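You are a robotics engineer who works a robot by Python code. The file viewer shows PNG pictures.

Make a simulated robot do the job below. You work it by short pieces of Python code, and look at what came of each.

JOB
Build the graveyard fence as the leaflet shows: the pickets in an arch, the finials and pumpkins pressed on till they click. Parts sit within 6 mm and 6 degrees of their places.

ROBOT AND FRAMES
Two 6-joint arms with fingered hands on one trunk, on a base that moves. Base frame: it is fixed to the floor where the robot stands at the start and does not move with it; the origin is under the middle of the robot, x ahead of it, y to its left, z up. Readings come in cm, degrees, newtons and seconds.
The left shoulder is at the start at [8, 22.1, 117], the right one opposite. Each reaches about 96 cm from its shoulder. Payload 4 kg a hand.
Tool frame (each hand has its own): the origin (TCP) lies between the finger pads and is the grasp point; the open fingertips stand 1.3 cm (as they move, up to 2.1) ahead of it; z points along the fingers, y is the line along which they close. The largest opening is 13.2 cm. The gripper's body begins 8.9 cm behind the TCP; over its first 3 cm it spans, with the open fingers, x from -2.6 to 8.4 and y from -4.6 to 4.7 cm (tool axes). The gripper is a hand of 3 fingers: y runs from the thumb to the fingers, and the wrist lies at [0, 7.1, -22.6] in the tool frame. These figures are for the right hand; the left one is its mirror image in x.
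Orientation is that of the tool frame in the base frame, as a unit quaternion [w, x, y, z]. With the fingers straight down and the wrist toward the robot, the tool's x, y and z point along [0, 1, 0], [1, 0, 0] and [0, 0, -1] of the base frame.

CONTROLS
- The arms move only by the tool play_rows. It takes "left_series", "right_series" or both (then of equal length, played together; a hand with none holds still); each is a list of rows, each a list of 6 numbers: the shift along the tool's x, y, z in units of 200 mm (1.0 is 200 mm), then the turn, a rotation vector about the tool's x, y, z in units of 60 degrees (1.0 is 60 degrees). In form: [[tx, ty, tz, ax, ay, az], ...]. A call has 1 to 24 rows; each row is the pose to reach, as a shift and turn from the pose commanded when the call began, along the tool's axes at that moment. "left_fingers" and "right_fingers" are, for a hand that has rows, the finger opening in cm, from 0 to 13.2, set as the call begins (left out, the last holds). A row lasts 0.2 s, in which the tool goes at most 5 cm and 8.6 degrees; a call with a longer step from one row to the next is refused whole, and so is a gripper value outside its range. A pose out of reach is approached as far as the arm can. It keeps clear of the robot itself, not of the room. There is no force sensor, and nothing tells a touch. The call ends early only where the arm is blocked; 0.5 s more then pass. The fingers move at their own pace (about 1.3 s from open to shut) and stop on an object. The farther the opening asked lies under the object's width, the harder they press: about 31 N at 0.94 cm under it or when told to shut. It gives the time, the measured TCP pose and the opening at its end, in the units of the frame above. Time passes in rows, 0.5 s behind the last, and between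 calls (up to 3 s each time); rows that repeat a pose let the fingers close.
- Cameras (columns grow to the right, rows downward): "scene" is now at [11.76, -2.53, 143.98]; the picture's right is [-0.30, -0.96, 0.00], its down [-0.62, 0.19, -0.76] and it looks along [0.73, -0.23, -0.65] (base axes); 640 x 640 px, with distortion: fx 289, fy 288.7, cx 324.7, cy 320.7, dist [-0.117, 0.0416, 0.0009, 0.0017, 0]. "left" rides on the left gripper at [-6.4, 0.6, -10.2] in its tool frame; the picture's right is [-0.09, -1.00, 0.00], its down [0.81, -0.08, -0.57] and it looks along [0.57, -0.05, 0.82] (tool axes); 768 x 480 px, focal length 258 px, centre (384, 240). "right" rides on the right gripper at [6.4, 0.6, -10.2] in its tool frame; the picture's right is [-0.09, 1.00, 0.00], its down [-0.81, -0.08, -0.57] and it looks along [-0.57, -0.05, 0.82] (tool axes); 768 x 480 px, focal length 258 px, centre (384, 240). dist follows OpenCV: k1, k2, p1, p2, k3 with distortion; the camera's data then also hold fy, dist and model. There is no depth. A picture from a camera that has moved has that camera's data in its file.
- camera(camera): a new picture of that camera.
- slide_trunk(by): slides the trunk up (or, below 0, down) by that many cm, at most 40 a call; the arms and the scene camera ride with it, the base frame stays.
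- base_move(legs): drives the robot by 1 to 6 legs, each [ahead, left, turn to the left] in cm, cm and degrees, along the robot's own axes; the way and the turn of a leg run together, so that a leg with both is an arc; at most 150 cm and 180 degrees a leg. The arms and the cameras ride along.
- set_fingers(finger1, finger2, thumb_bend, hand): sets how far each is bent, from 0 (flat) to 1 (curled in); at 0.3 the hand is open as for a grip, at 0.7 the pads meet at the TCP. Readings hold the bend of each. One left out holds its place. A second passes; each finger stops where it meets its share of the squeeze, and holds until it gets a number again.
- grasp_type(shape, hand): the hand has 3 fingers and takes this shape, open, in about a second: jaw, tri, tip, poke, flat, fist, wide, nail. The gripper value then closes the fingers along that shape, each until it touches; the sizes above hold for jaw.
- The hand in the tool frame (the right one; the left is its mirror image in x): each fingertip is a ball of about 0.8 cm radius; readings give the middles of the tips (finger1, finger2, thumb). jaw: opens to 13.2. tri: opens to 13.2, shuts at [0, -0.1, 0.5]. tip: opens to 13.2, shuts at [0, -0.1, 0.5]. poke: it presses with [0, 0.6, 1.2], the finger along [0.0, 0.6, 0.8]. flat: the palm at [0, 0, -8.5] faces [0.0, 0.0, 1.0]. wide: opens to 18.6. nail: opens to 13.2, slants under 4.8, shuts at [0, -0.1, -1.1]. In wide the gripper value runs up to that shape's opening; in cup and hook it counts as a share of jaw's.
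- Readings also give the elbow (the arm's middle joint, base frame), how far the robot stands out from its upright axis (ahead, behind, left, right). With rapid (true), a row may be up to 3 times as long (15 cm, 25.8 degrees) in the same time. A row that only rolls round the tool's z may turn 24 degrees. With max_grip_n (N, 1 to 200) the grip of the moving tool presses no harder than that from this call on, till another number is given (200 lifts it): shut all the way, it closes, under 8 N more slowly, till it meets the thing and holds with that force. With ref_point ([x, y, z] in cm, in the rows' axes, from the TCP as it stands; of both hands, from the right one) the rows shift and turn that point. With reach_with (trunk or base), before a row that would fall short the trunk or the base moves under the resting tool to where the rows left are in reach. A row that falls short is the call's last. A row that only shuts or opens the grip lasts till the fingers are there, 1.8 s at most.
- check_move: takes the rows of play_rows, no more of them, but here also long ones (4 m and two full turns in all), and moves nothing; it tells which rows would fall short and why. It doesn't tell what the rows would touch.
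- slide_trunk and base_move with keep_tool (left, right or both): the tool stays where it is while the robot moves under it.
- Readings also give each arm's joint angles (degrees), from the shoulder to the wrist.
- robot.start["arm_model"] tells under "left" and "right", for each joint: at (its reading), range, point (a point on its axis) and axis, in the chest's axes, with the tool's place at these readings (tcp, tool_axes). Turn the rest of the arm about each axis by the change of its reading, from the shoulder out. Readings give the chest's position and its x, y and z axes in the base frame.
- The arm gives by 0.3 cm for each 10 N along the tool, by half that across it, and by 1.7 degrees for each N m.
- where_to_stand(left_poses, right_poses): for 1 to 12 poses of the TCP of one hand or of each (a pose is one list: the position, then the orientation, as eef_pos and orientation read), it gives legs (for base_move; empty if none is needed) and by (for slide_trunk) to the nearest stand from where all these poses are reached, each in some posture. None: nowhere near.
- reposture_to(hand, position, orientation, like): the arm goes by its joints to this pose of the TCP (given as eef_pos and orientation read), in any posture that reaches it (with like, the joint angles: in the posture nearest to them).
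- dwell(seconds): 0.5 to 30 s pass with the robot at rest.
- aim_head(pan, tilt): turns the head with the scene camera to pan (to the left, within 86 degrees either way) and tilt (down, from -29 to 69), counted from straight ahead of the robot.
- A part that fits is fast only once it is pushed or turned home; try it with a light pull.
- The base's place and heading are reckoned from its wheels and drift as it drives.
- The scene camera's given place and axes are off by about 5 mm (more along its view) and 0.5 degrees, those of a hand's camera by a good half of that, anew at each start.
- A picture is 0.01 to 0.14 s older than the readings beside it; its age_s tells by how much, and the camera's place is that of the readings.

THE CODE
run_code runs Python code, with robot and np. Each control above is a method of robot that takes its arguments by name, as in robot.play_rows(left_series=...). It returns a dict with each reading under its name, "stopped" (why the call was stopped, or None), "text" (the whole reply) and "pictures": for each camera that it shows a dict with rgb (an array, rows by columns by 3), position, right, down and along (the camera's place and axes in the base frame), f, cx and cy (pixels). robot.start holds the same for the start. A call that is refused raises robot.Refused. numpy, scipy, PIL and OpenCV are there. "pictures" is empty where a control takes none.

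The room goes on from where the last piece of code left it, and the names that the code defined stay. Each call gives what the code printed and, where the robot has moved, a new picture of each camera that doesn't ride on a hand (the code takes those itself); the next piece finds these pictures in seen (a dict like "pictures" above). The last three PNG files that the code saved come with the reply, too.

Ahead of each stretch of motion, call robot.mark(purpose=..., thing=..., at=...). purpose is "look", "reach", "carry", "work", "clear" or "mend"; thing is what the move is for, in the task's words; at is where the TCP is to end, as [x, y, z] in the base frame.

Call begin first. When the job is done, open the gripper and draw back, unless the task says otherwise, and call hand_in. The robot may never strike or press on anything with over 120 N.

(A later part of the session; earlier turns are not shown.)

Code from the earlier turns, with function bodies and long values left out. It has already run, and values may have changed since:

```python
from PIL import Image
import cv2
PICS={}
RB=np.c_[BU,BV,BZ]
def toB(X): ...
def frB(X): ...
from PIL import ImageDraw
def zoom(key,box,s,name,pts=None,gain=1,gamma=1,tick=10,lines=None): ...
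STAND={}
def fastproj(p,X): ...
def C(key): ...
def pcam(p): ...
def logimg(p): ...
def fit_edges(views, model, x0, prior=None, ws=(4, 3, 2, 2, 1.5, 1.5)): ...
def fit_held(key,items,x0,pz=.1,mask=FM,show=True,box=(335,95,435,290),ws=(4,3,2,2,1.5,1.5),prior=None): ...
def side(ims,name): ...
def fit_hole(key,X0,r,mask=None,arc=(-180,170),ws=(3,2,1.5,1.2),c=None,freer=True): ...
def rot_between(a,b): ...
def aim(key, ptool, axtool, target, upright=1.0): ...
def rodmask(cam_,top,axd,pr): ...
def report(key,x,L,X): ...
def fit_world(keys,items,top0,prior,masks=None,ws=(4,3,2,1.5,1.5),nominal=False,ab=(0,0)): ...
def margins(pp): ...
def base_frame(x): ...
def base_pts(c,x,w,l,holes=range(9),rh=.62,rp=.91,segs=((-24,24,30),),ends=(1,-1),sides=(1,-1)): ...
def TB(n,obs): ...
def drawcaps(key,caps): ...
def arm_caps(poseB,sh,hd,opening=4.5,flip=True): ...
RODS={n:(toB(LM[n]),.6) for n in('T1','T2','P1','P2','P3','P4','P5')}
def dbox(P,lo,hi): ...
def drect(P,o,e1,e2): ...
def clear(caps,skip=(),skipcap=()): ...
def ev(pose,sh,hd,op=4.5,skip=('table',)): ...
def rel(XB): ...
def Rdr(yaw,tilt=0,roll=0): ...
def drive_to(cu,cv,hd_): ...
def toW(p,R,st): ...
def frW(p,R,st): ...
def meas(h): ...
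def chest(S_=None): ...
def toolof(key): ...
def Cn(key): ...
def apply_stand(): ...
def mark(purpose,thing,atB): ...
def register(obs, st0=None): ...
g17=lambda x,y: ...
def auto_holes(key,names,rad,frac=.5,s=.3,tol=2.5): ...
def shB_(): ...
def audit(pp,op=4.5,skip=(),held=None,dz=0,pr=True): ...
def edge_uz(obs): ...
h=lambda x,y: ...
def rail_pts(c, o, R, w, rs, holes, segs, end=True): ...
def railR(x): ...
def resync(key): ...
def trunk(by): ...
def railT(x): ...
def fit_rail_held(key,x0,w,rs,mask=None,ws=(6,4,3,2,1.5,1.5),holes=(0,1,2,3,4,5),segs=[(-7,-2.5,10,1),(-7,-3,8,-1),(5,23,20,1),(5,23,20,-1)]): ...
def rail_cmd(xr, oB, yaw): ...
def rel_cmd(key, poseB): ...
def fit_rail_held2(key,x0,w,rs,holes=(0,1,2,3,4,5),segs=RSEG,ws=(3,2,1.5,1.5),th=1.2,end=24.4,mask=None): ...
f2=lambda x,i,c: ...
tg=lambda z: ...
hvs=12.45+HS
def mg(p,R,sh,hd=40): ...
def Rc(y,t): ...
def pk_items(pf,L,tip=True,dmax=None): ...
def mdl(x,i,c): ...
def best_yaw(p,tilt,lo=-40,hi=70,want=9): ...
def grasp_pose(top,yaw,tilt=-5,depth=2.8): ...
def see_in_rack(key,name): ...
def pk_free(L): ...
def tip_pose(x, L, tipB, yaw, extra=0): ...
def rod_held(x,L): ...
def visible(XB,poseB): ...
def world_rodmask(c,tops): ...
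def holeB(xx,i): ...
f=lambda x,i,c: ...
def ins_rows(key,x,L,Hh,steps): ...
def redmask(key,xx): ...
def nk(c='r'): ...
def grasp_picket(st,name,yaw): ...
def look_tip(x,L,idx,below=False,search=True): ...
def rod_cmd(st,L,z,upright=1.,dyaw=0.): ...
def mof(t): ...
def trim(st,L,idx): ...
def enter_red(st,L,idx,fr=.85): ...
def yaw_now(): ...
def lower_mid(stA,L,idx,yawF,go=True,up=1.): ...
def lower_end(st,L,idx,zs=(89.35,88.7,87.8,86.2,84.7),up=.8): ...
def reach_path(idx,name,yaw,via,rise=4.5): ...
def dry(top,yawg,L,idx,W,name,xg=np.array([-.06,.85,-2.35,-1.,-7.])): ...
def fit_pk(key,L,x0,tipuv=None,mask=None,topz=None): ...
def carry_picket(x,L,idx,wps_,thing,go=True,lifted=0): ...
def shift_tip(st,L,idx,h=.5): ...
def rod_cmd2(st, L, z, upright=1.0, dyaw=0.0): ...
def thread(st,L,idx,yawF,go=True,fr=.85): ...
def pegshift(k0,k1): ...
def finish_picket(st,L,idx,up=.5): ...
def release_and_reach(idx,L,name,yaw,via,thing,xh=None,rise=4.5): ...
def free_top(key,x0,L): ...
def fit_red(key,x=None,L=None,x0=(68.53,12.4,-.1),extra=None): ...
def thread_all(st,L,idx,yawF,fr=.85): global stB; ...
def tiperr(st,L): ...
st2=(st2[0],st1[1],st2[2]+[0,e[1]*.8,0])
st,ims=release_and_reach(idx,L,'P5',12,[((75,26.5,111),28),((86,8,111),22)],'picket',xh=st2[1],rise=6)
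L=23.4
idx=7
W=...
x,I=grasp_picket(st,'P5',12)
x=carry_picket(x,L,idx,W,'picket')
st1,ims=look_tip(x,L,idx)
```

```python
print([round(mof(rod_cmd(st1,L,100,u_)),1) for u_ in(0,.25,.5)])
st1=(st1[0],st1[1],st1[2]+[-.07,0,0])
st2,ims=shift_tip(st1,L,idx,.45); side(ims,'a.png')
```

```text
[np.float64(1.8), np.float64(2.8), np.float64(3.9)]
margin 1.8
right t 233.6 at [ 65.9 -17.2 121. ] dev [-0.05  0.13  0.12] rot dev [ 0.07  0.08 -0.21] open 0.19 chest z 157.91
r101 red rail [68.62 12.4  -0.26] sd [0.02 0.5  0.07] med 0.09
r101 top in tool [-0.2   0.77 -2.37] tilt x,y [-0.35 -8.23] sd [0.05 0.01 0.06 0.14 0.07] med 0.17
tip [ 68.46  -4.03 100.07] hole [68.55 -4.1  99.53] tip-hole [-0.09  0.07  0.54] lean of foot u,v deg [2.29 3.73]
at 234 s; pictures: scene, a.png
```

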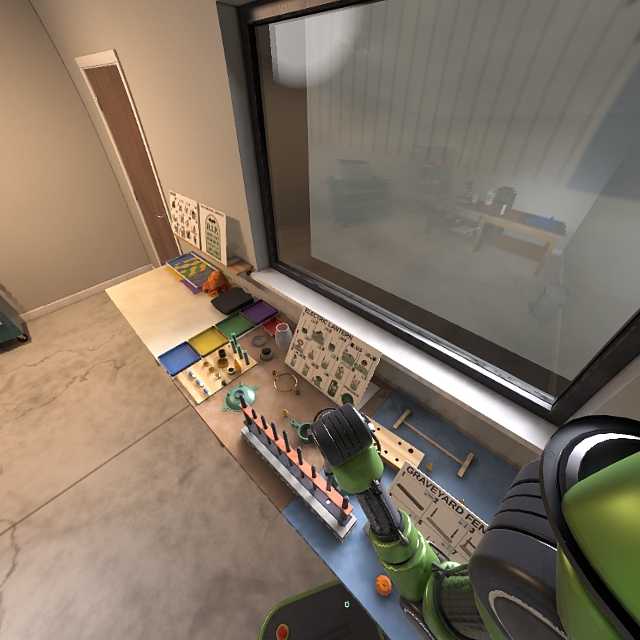

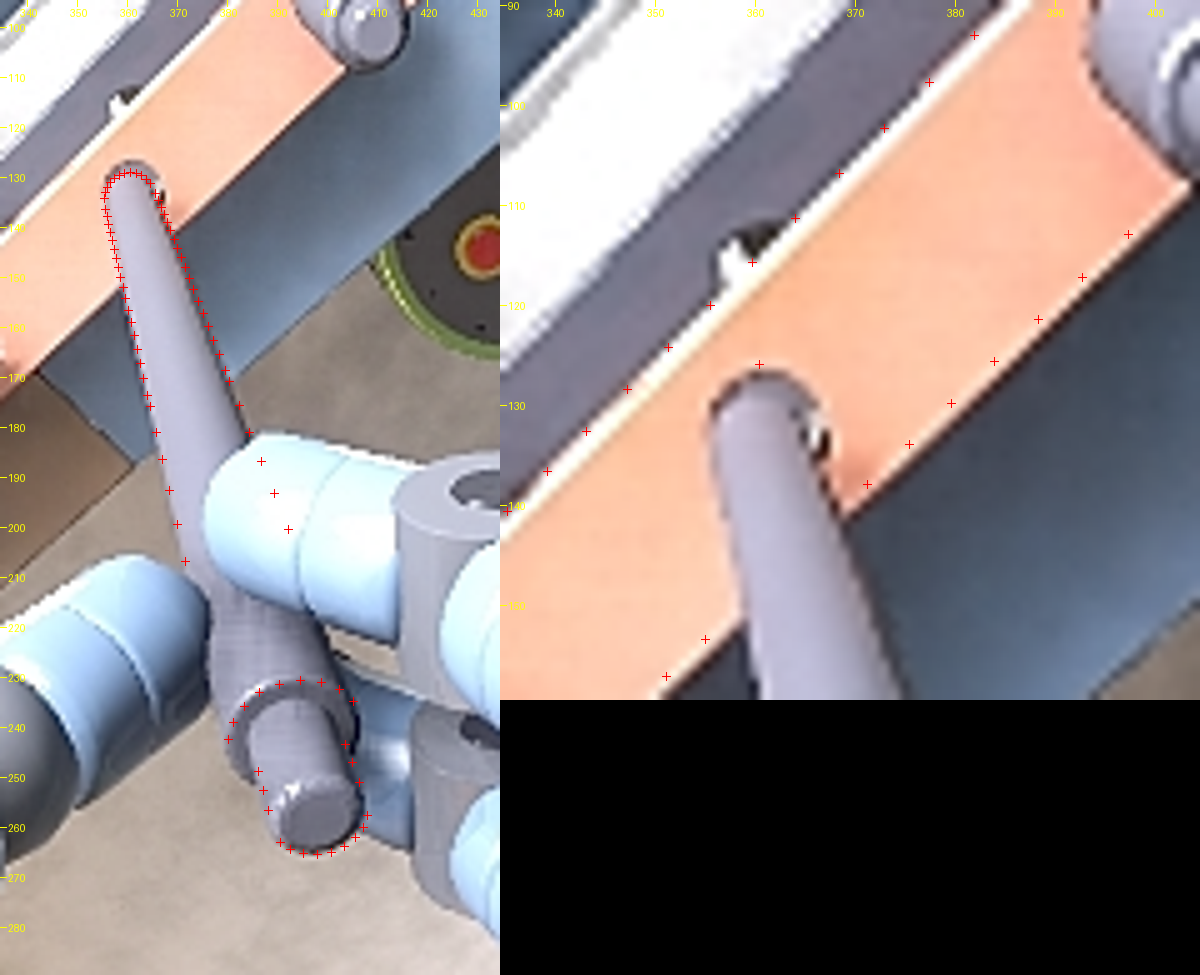

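```python
st2=(st2[0],st2[1],st2[2]+[-.08,0,0])
side(thread_all(st2,L,idx,24),'b.png')
```

```text
rows 10 min margin 2.1 worst (4.4, 'postR', 'f1c')
right t 234.9 at [ 66.11 -17.19 118.64] dev [ 0.01  0.03 -0.1 ] rot dev [-0.2   0.21 -0.28] open 0.19 chest z 157.91
shift [0.54 0.1 ]
right t 236.7 at [ 66.89 -16.41 110.62] dev [-0.12  0.03  0.13] rot dev [-0.    0.04 -0.28] open 0.19 chest z 157.91
shift [ 1.04 -0.15]
r103 red rail [68.7  12.4  -0.14] sd [0.06 0.5  0.18] med 0.06
tip [68.47 -4.02 89.54] hole [68.66 -4.1  99.53] tip-hole [-0.2   0.08 -9.99] lean of foot u,v deg [0.01 0.02]
top-hole [-0.2   0.07 13.41]
rows 3 min margin 14.6 worst (3.2, 'postR', 'f1c')
right t 237.8 at [ 67.23 -16.56 108.81] dev [ 0.03 -0.01  0.06] rot dev [ 0.01  0.03 -0.28] open 0.19 chest z 157.91
shift [0.01 0.08]
rows 7 min margin 19.7 worst (1.9, 'postR', 'f1a')
right t 239.7 at [ 67.08 -16.45 101.85] dev [-0.12  0.09  0.3 ] rot dev [-0.06 -0.05 -0.27] open 0.2 chest z 157.91
shift [0.91 0.49] tcp [ 68.94  -4.19 101.85]
at 240 s; pictures: scene, b.png
```

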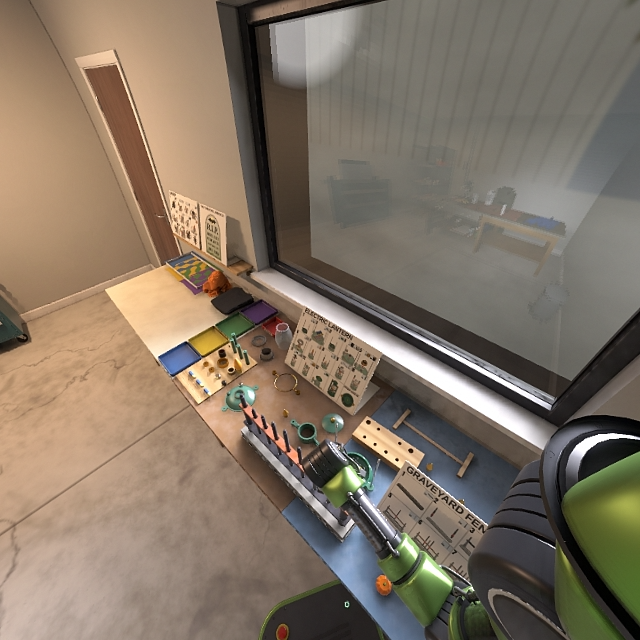

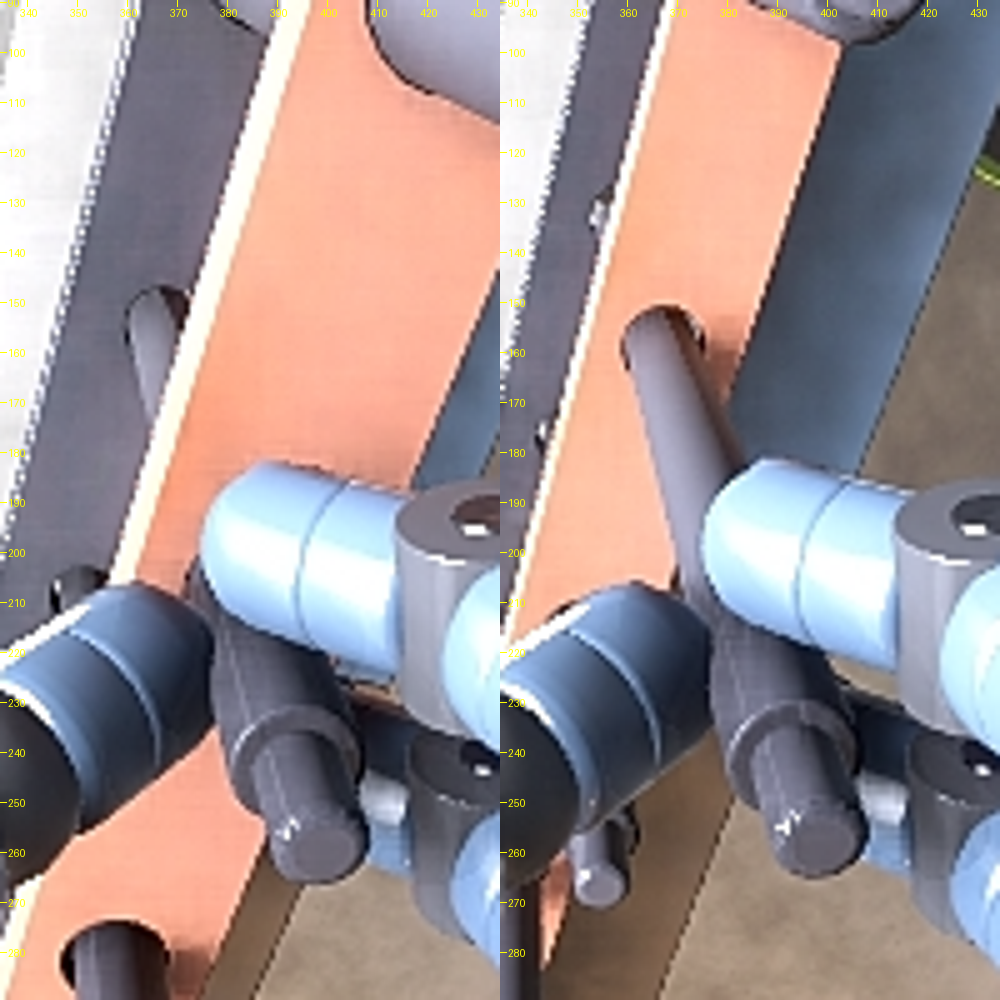

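```python
print([ (k,STAND.get(k)) for k in PICS][:140])
side([zoom('r23',(0,0,768,480),1.2,None,tick=50)],'a.png')
side([zoom('r31',(0,0,768,480),1.2,None,tick=50)],'b.png')
side([zoom('r33',(0,0,768,480),1.2,None,tick=50)],'c.png')
```

```text
[('s0', 0), ('r1', 0), ('r2', 0), ('s1', 0), ('l1', None), ('s2', 0), ('s3', 0), ('r3', 0), ('s4', 1), ('r4', 1), ('r5', 1), ('s5', 1), ('r6', 1), ('r7', 1), ('r8', 1), ('r9', 1), ('s9', 1), ('r10', 1), ('r11', 1), ('r12', 1), ('r13', 1), ('r14', 1), ('r15', 1), ('s15', 1), ('r16', 1), ('r17', 1), ('r18', 1), ('r19', 1), ('r20', 1), ('s20', 1), ('r21', 1), ('r22', 2), ('s22', 2), ('r23', 2), ('s23', 2), ('r24', 2), ('r25', 2), ('r26', 2), ('s26', 2), ('r27', 2), ('s27', 2), ('r28', 2), ('r29', 2), ('r30', 2), ('r31', 2), ('r32', 2), ('r33', 2), ('r34', 2), ('r35', 2), ('s35', 2), ('r36', 2), ('s36', 2), ('r37', 2), ('r38', 2), ('r39', 2), ('r40', 2), ('s40', 2), ('r41', 2), ('r42', 2), ('r43', 2), ('r44', 2), ('r45', 2), ('r46', 2), ('s46', 2), ('r47', 2), ('r48', 2), ('s48', 2), ('r49', 2), ('r51', 2), ('r52', 2), ('r53', 2), ('r54', 2), ('r55', 2), ('r56', 2), ('r57', 2), ('r58', 2), ('r59', 2), ('r60', 2), ('r61', 2), ('r62', 2), ('r63', 2), ('r64', 2), ('r65', 2), ('r66', 2), ('r67', 2), ('r68', 2), ('r69', 2), ('r70', 2), ('r71', 2), ('r72', 2), ('r73', 2), ('r74', 2), ('r75', 2), ('r76', 2), ('r77', 2), ('r78', 2), ('r79', 2), ('r80', 2), ('r81', 2), ('r82', 2), ('r83', 2), ('r84', 2), ('r85', 2), ('r86', 2), ('r87', 2), ('r88', 2), ('r89', 2), ('r90', 2), ('r91', 2), ('r92', 2), ('r93', 2), ('r94', 2), ('r95', 2), ('r96', 2), ('r97', 2), ('r98', 2), ('r99', 2), ('r100', 2), ('r101', 2), ('r102', 2), ('r103', 2), ('r104', 2), ('r105', 2)]
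at 240 s; pictures: a.png, b.png, c.png
```

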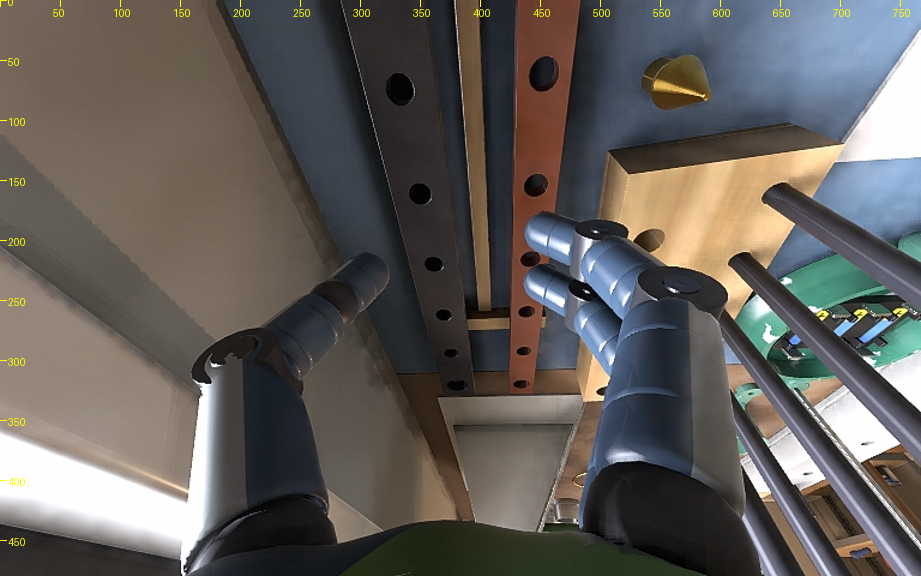

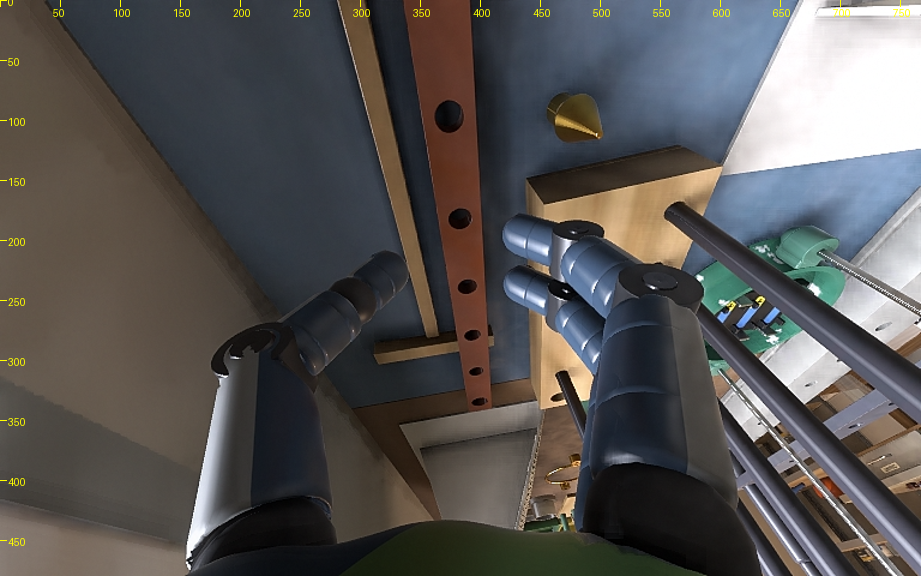

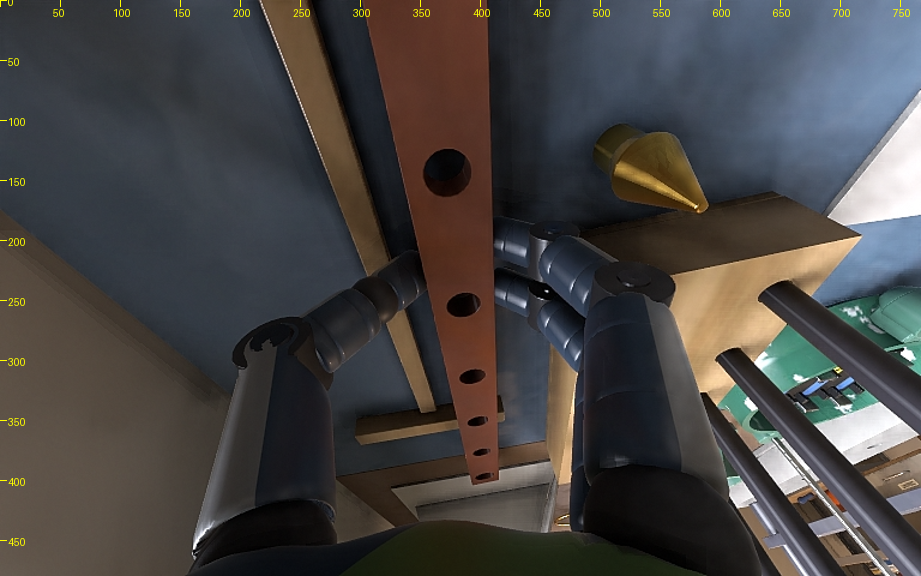

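```python
def ortho(key,z=81.,ur=(55,126),vr=(-70,60),s=5):
    c=C(key); us=np.arange(ur[1],ur[0],-1/s); vs=np.arange(vr[1],vr[0],-1/s)
    U,V=np.meshgrid(us,vs,indexing='ij'); P=np.stack([U,V,np.full_like(U,z)],-1).reshape(-1,3)
    Pw=(P-toB(np.zeros(3)))@RB.T if False else np.array(frB(np.zeros(3)))+P@RB.T
    d=Pw-np.array(c['position']); X=d@np.array(c['right']);Y=d@np.array(c['down']);Z_=d@np.array(c['along'])
    ok=Z_>1; x=X/np.maximum(Z_,1);y=Y/np.maximum(Z_,1); r2=x*x+y*y
    if key[0]=='s':
        k1,k2,p1,p2=-.117,.0416,.0009,.0017; f=1+k1*r2+k2*r2*r2
        x,y=x*f+2*p1*x*y+p2*(r2+2*x*x),y*f+p1*(r2+2*y*y)+2*p2*x*y; ok&=r2<3.5
    mx=(x*c['f']+c['cx']);my=(y*c['f']+c['cy']); mx[~ok]=-9
    im=cv2.remap(PICS[key]['rgb'],mx.reshape(U.shape).astype(np.float32),my.reshape(U.shape).astype(np.float32),cv2.INTER_CUBIC)
    I=Image.fromarray((255*(im/255.)**.75).astype(np.uint8)); dr=ImageDraw.Draw(I); dr.text((3,3),key,fill=(255,255,0))
    for v in range(-60,61,20): dr.text(((vr[1]-v)*s,12),str(v),fill=(0,255,0))
    for u in range(60,126,20): dr.text((2,(ur[1]-u)*s),str(u),fill=(0,255,0))
    return I
def grid(ims,nc,name):
    w=max(i.width for i in ims);h=max(i.height for i in ims); I=Image.new('RGB',(w*nc,h*(-(-len(ims)//nc))))
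    for j,i in enumerate(ims): I.paste(i,((j%nc)*w,(j//nc)*h))
    I.save(name)
grid([ortho(k) for k in('s0','s2','s3','s4','s5','s9','s15','s20')],2,'a.png')
grid([ortho(k) for k in('r1','r2','r3','r4','r5','r21','r22','s22')],2,'b.png')
```

```text
at 240 s; pictures: a.png, b.png
```

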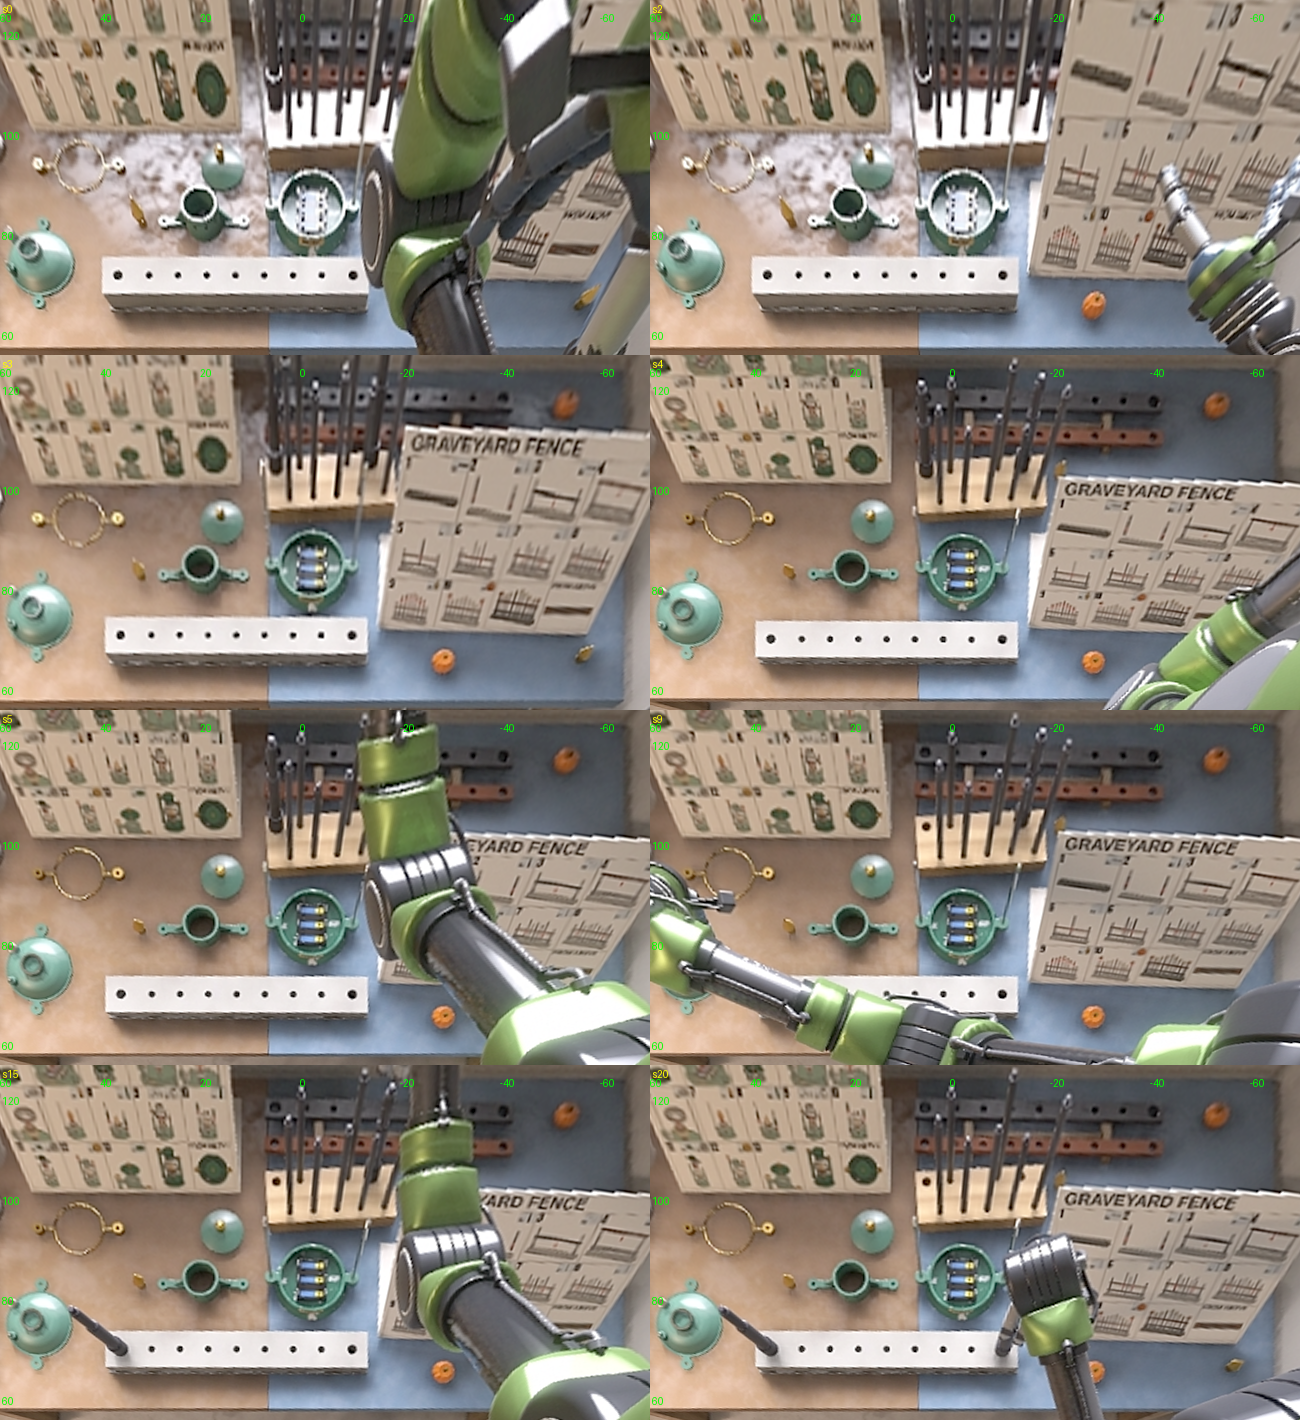

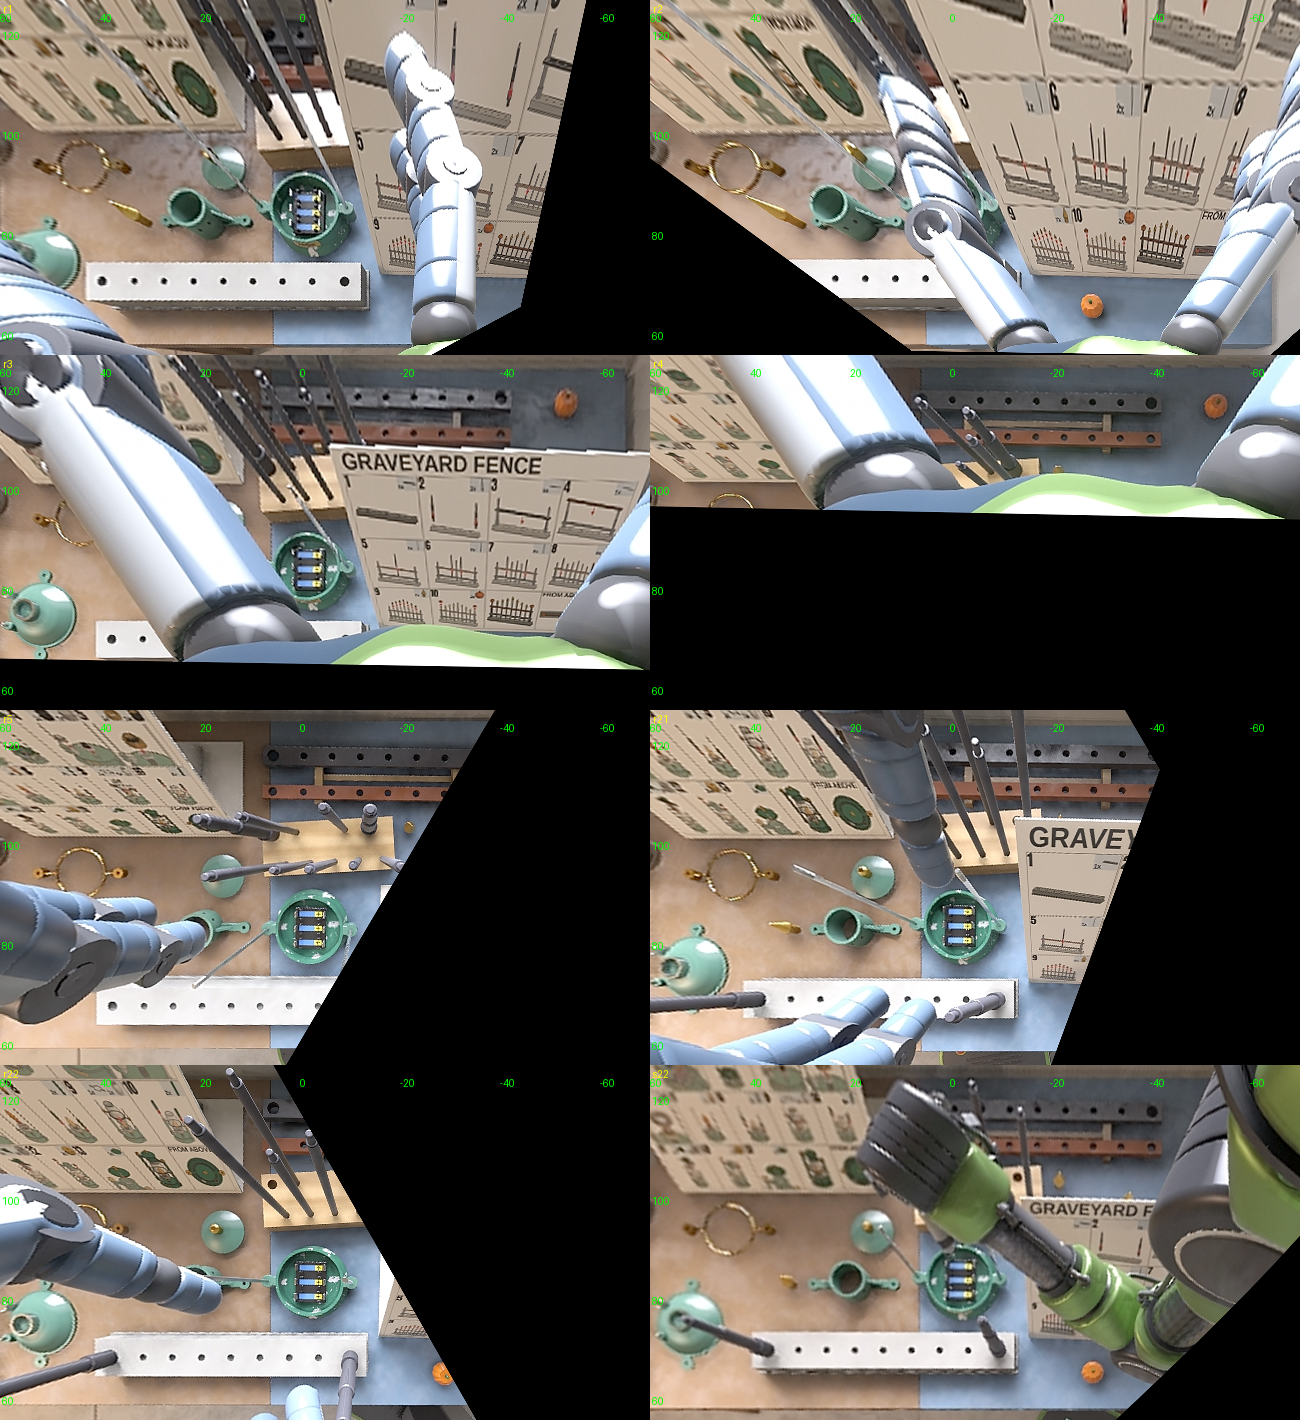

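```python
ks=[]
for k in PICS:
    if k[0]=='r':
        c=C(k); p=toB(np.array(c['position']))
        if p[0]>85 and p[1]<-12: ks.append(k); print(k,p.round(0),end='; ')
grid([ortho(k,ur=(80,126),vr=(-70,-5),s=5) for k in ks],4,'a.png')
grid([ortho(k,ur=(55,126),vr=(40,150),s=6) for k in('s0','s3','s4','s22')],2,'b.png')
```

```text
r5 [ 98. -13. 134.]; r15 [100. -20. 123.]; r16 [100. -20. 114.]; r23 [112. -26. 100.]; r24 [115. -25.  92.]; r25 [114. -25.  97.]; r31 [110. -27.  99.]; r32 [109. -26.  92.]; r33 [109. -27.  91.]; r34 [110. -27.  97.]; r40 [ 98. -23. 127.]; r41 [ 98. -22. 120.]; r42 [ 98. -22. 120.]; r43 [ 98. -22. 120.]; r44 [ 98. -23. 124.]; r45 [ 98. -23. 124.]; r62 [104. -15. 124.]; r63 [104. -15. 117.]; r64 [104. -15. 119.]; r81 [ 98. -13. 122.]; r82 [ 98. -13. 115.]; r98 [ 98. -18. 119.]; r99 [ 98. -18. 112.];
at 240 s; pictures: a.png, b.png
```

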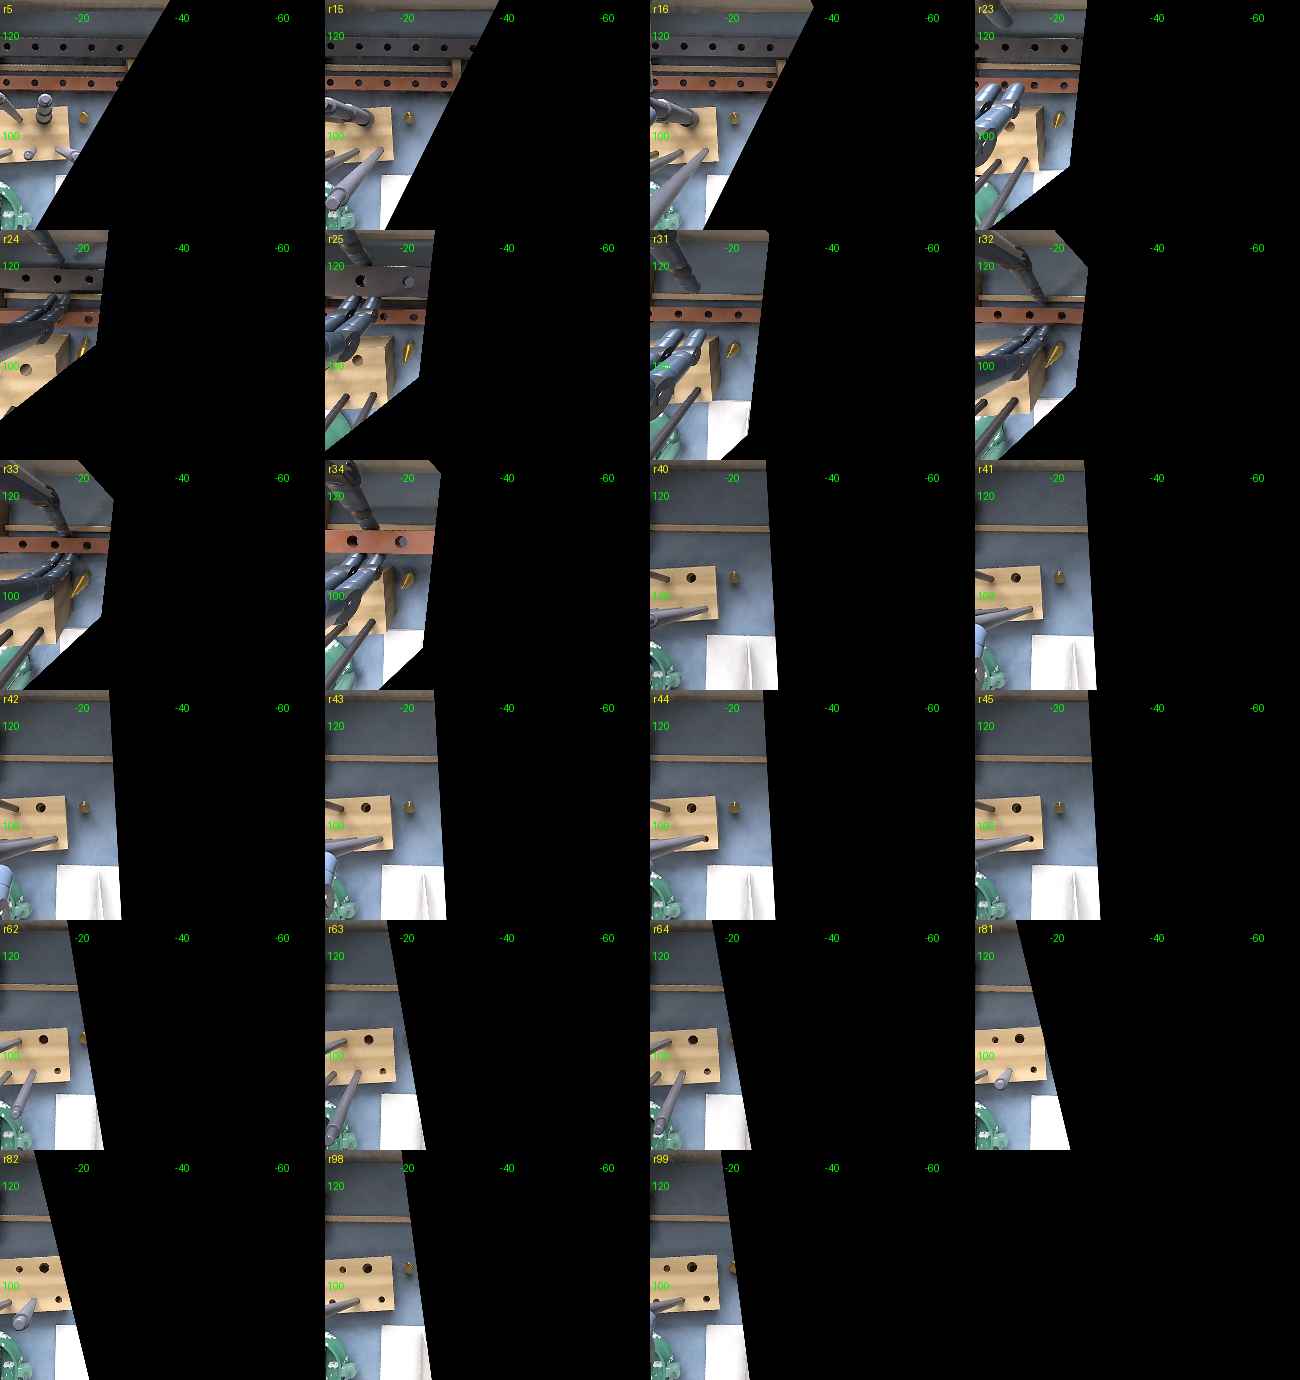

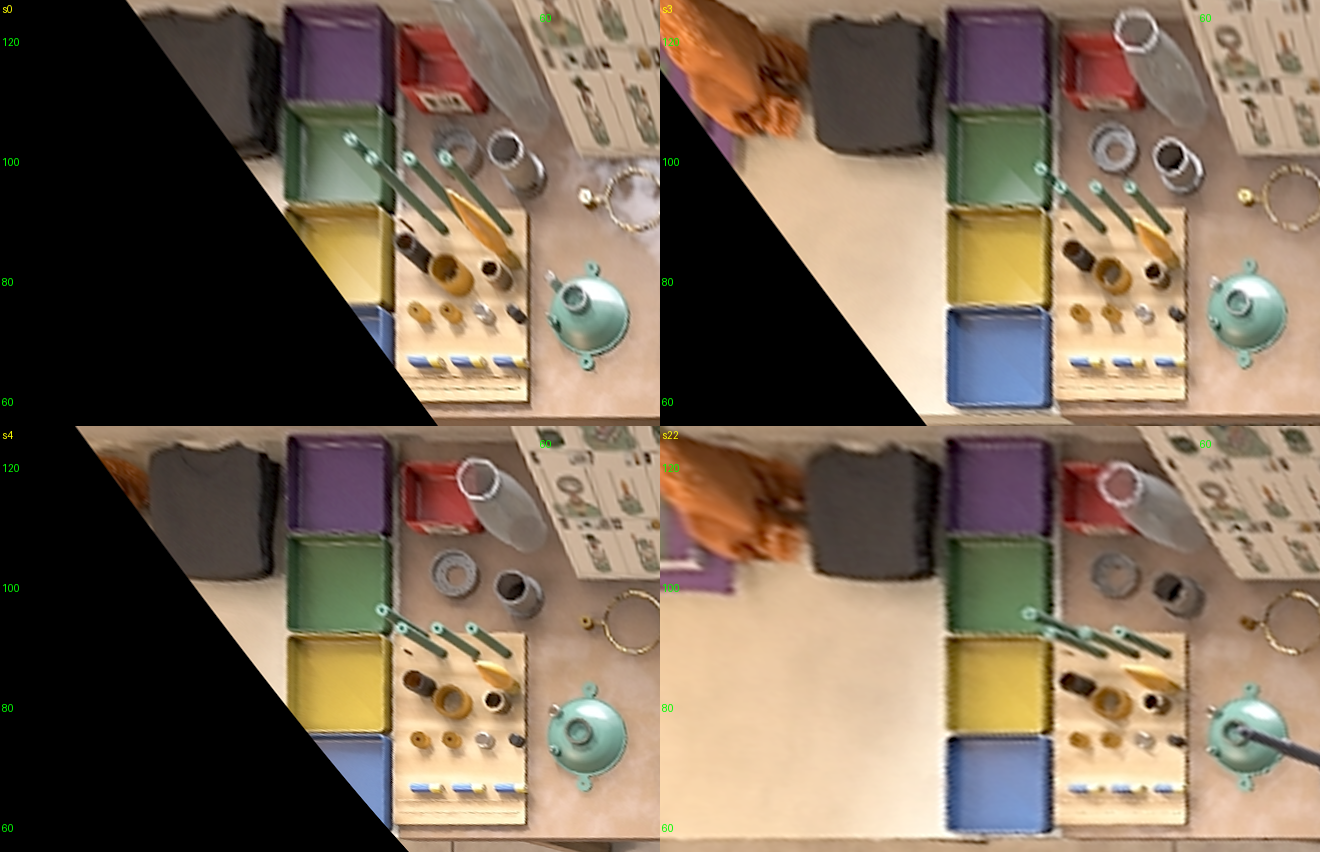

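```python
ims=[]
for k in ('r23','r24','r25','r31','r32','r33','r34','r41'):
    c=pcam(C(k)); uv=fastproj(c,np.array([frB([102.3,-21.7,82.])]))[0]
    ims.append(zoom(k,(uv[0]-55,uv[1]-45,uv[0]+55,uv[1]+45),4,None,gamma=.6))
grid(ims,3,'a.png')
```

```text
at 240 s; pictures: a.png
```

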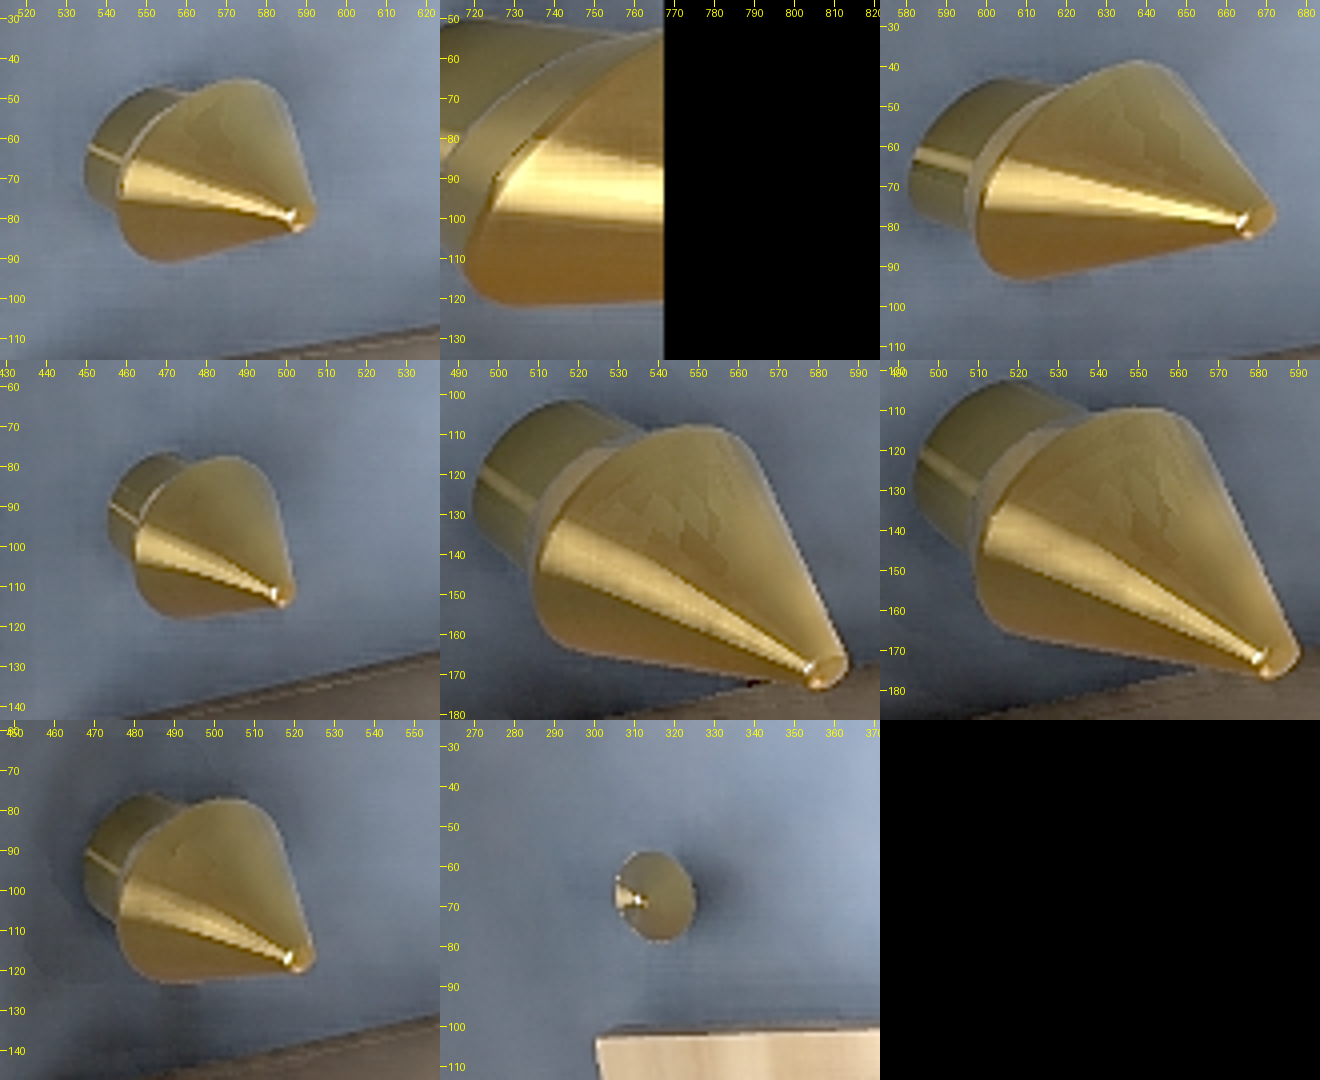

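```python
def rev_frame(c,base,ax):
    ax=np.array(ax,float)/np.linalg.norm(ax); w=c['position']-base; H=w@ax; w=w-ax*H; D=np.linalg.norm(w); e1=w/D; return ax,e1,np.cross(ax,e1),D,H
def rev_pts(c,base,ax,prof,items):
    ax,e1,e2,D,H=rev_frame(c,base,ax); P=[];T=[]
    for it in items:
        if it[0]=='ring':
            h,r=prof[it[1]]; t=it[2]; P.append(base+ax*h+r*(np.cos(t)*e1+np.sin(t)*e2)); T.append(-np.sin(t)*e1+np.cos(t)*e2)
        else:
            (ha,ra),(hb,rb)=prof[it[1]],prof[it[1]+1]; k=(ra-rb)/(hb-ha); t=it[2]*np.arccos(np.clip((ra-k*(H-ha))/D,-1,1)); d=np.cos(t)*e1+np.sin(t)*e2
            a=base+ax*ha+ra*d; b=base+ax*hb+rb*d; P.append(a+(b-a)*it[3]); T.append((b-a)/np.linalg.norm(b-a))
    return np.array(P),np.array(T)
def rev_items(c,base,ax,prof,inner=(),step=10):
    ax_,e1,e2,D,H=rev_frame(c,base,ax); th=np.radians(np.arange(0,360,5))
    rings=[fastproj(c,base+ax_*h+r*(np.outer(np.cos(th),e1)+np.outer(np.sin(th),e2))) for h,r in prof]
    hulls=[cv2.convexHull(np.vstack(rings[i:i+2]).astype(np.float32)) for i in range(len(prof)-1)]
    cand=[('ring',i,t) for i in range(len(prof)) for t in np.radians(np.arange(0,360,step if prof[i][1]>.5 else step*4))]
    for i in range(len(prof)-1):
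        (ha,ra),(hb,rb)=prof[i],prof[i+1]; k=(ra-rb)/(hb-ha)
        if abs((ra-k*(H-ha))/D)<.97:
            n=max(1,int((hb-ha)/.25)); cand+=[('gen',i,s,(j+.5)/n) for s in(1,-1) for j in range(n)]
    uv=fastproj(c,rev_pts(c,base,ax,prof,cand)[0]); out=[]
    for it,q in zip(cand,uv):
        d=max(cv2.pointPolygonTest(h,(float(q[0]),float(q[1])),True) for h in hulls)
        if d<.15 or (it[0]=='ring' and it[1] in inner and np.cos(it[2])>.3): out.append(it)
    return out
def FP(p): return [(0,p[0]),(p[1],p[0]),(p[2],p[3]),(p[4],p[5])]
ks=('r23','r25','r31','r32','r33','r34'); V=[(pcam(C(k)),logimg(PICS[k]),None) for k in ks]
xf=np.r_[[102.3,-21.7]*len(ks),.9,1.5,1.9,1.3,5.1,.17]; n=len(ks); UP=np.array([0,0,1.])
for rep,ws in enumerate(((7,5,4),(3,2,1.5),(1.5,1.2))):
    its=[rev_items(V[i][0],frB([xf[2*i],xf[2*i+1],79.6]),UP,FP(xf[2*n:]),inner=(2,)) for i in range(n)]
    mdl=lambda x,i,c:rev_pts(c,frB([x[2*i],x[2*i+1],79.6]),UP,FP(x[2*n:]),its[i])
    xf,sd,e=fit_edges(V,mdl,xf,lambda x:[(x[2*n+1]-1.5)/.3],ws); print(xf,sd[2*n:],e)
ims=[]
for i,k in enumerate(ks):
    uv=fastproj(V[i][0],mdl(xf,i,V[i][0])[0]); m=uv.mean(0); ims.append(zoom(k,(m[0]-55,m[1]-45,m[0]+55,m[1]+45),4,None,gamma=.6,pts=uv))
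grid(ims,3,'a.png')
```

```text
[102.55 -21.81 102.48 -21.77 102.53 -21.74 102.31 -21.59 102.34 -21.75 102.55 -21.77   0.83   1.5    2.19   1.16   4.97   0.13] [0.01 0.3  0.02 0.   0.02 0.01] 0.3330175476846678
[102.54 -21.81 102.47 -21.77 102.53 -21.74 102.3  -21.59 102.33 -21.76 102.54 -21.76   0.83   1.36   2.17   1.15   4.98   0.12] [0.01 0.14 0.02 0.   0.02 0.01] 0.2594805214259142
[102.53 -21.8  102.47 -21.77 102.52 -21.73 102.3  -21.6  102.33 -21.76 102.54 -21.77   0.83   1.4    2.17   1.15   4.98   0.12] [0.01 0.07 0.01 0.   0.02 0.01] 0.19423640336092735
at 240 s; pictures: a.png
```

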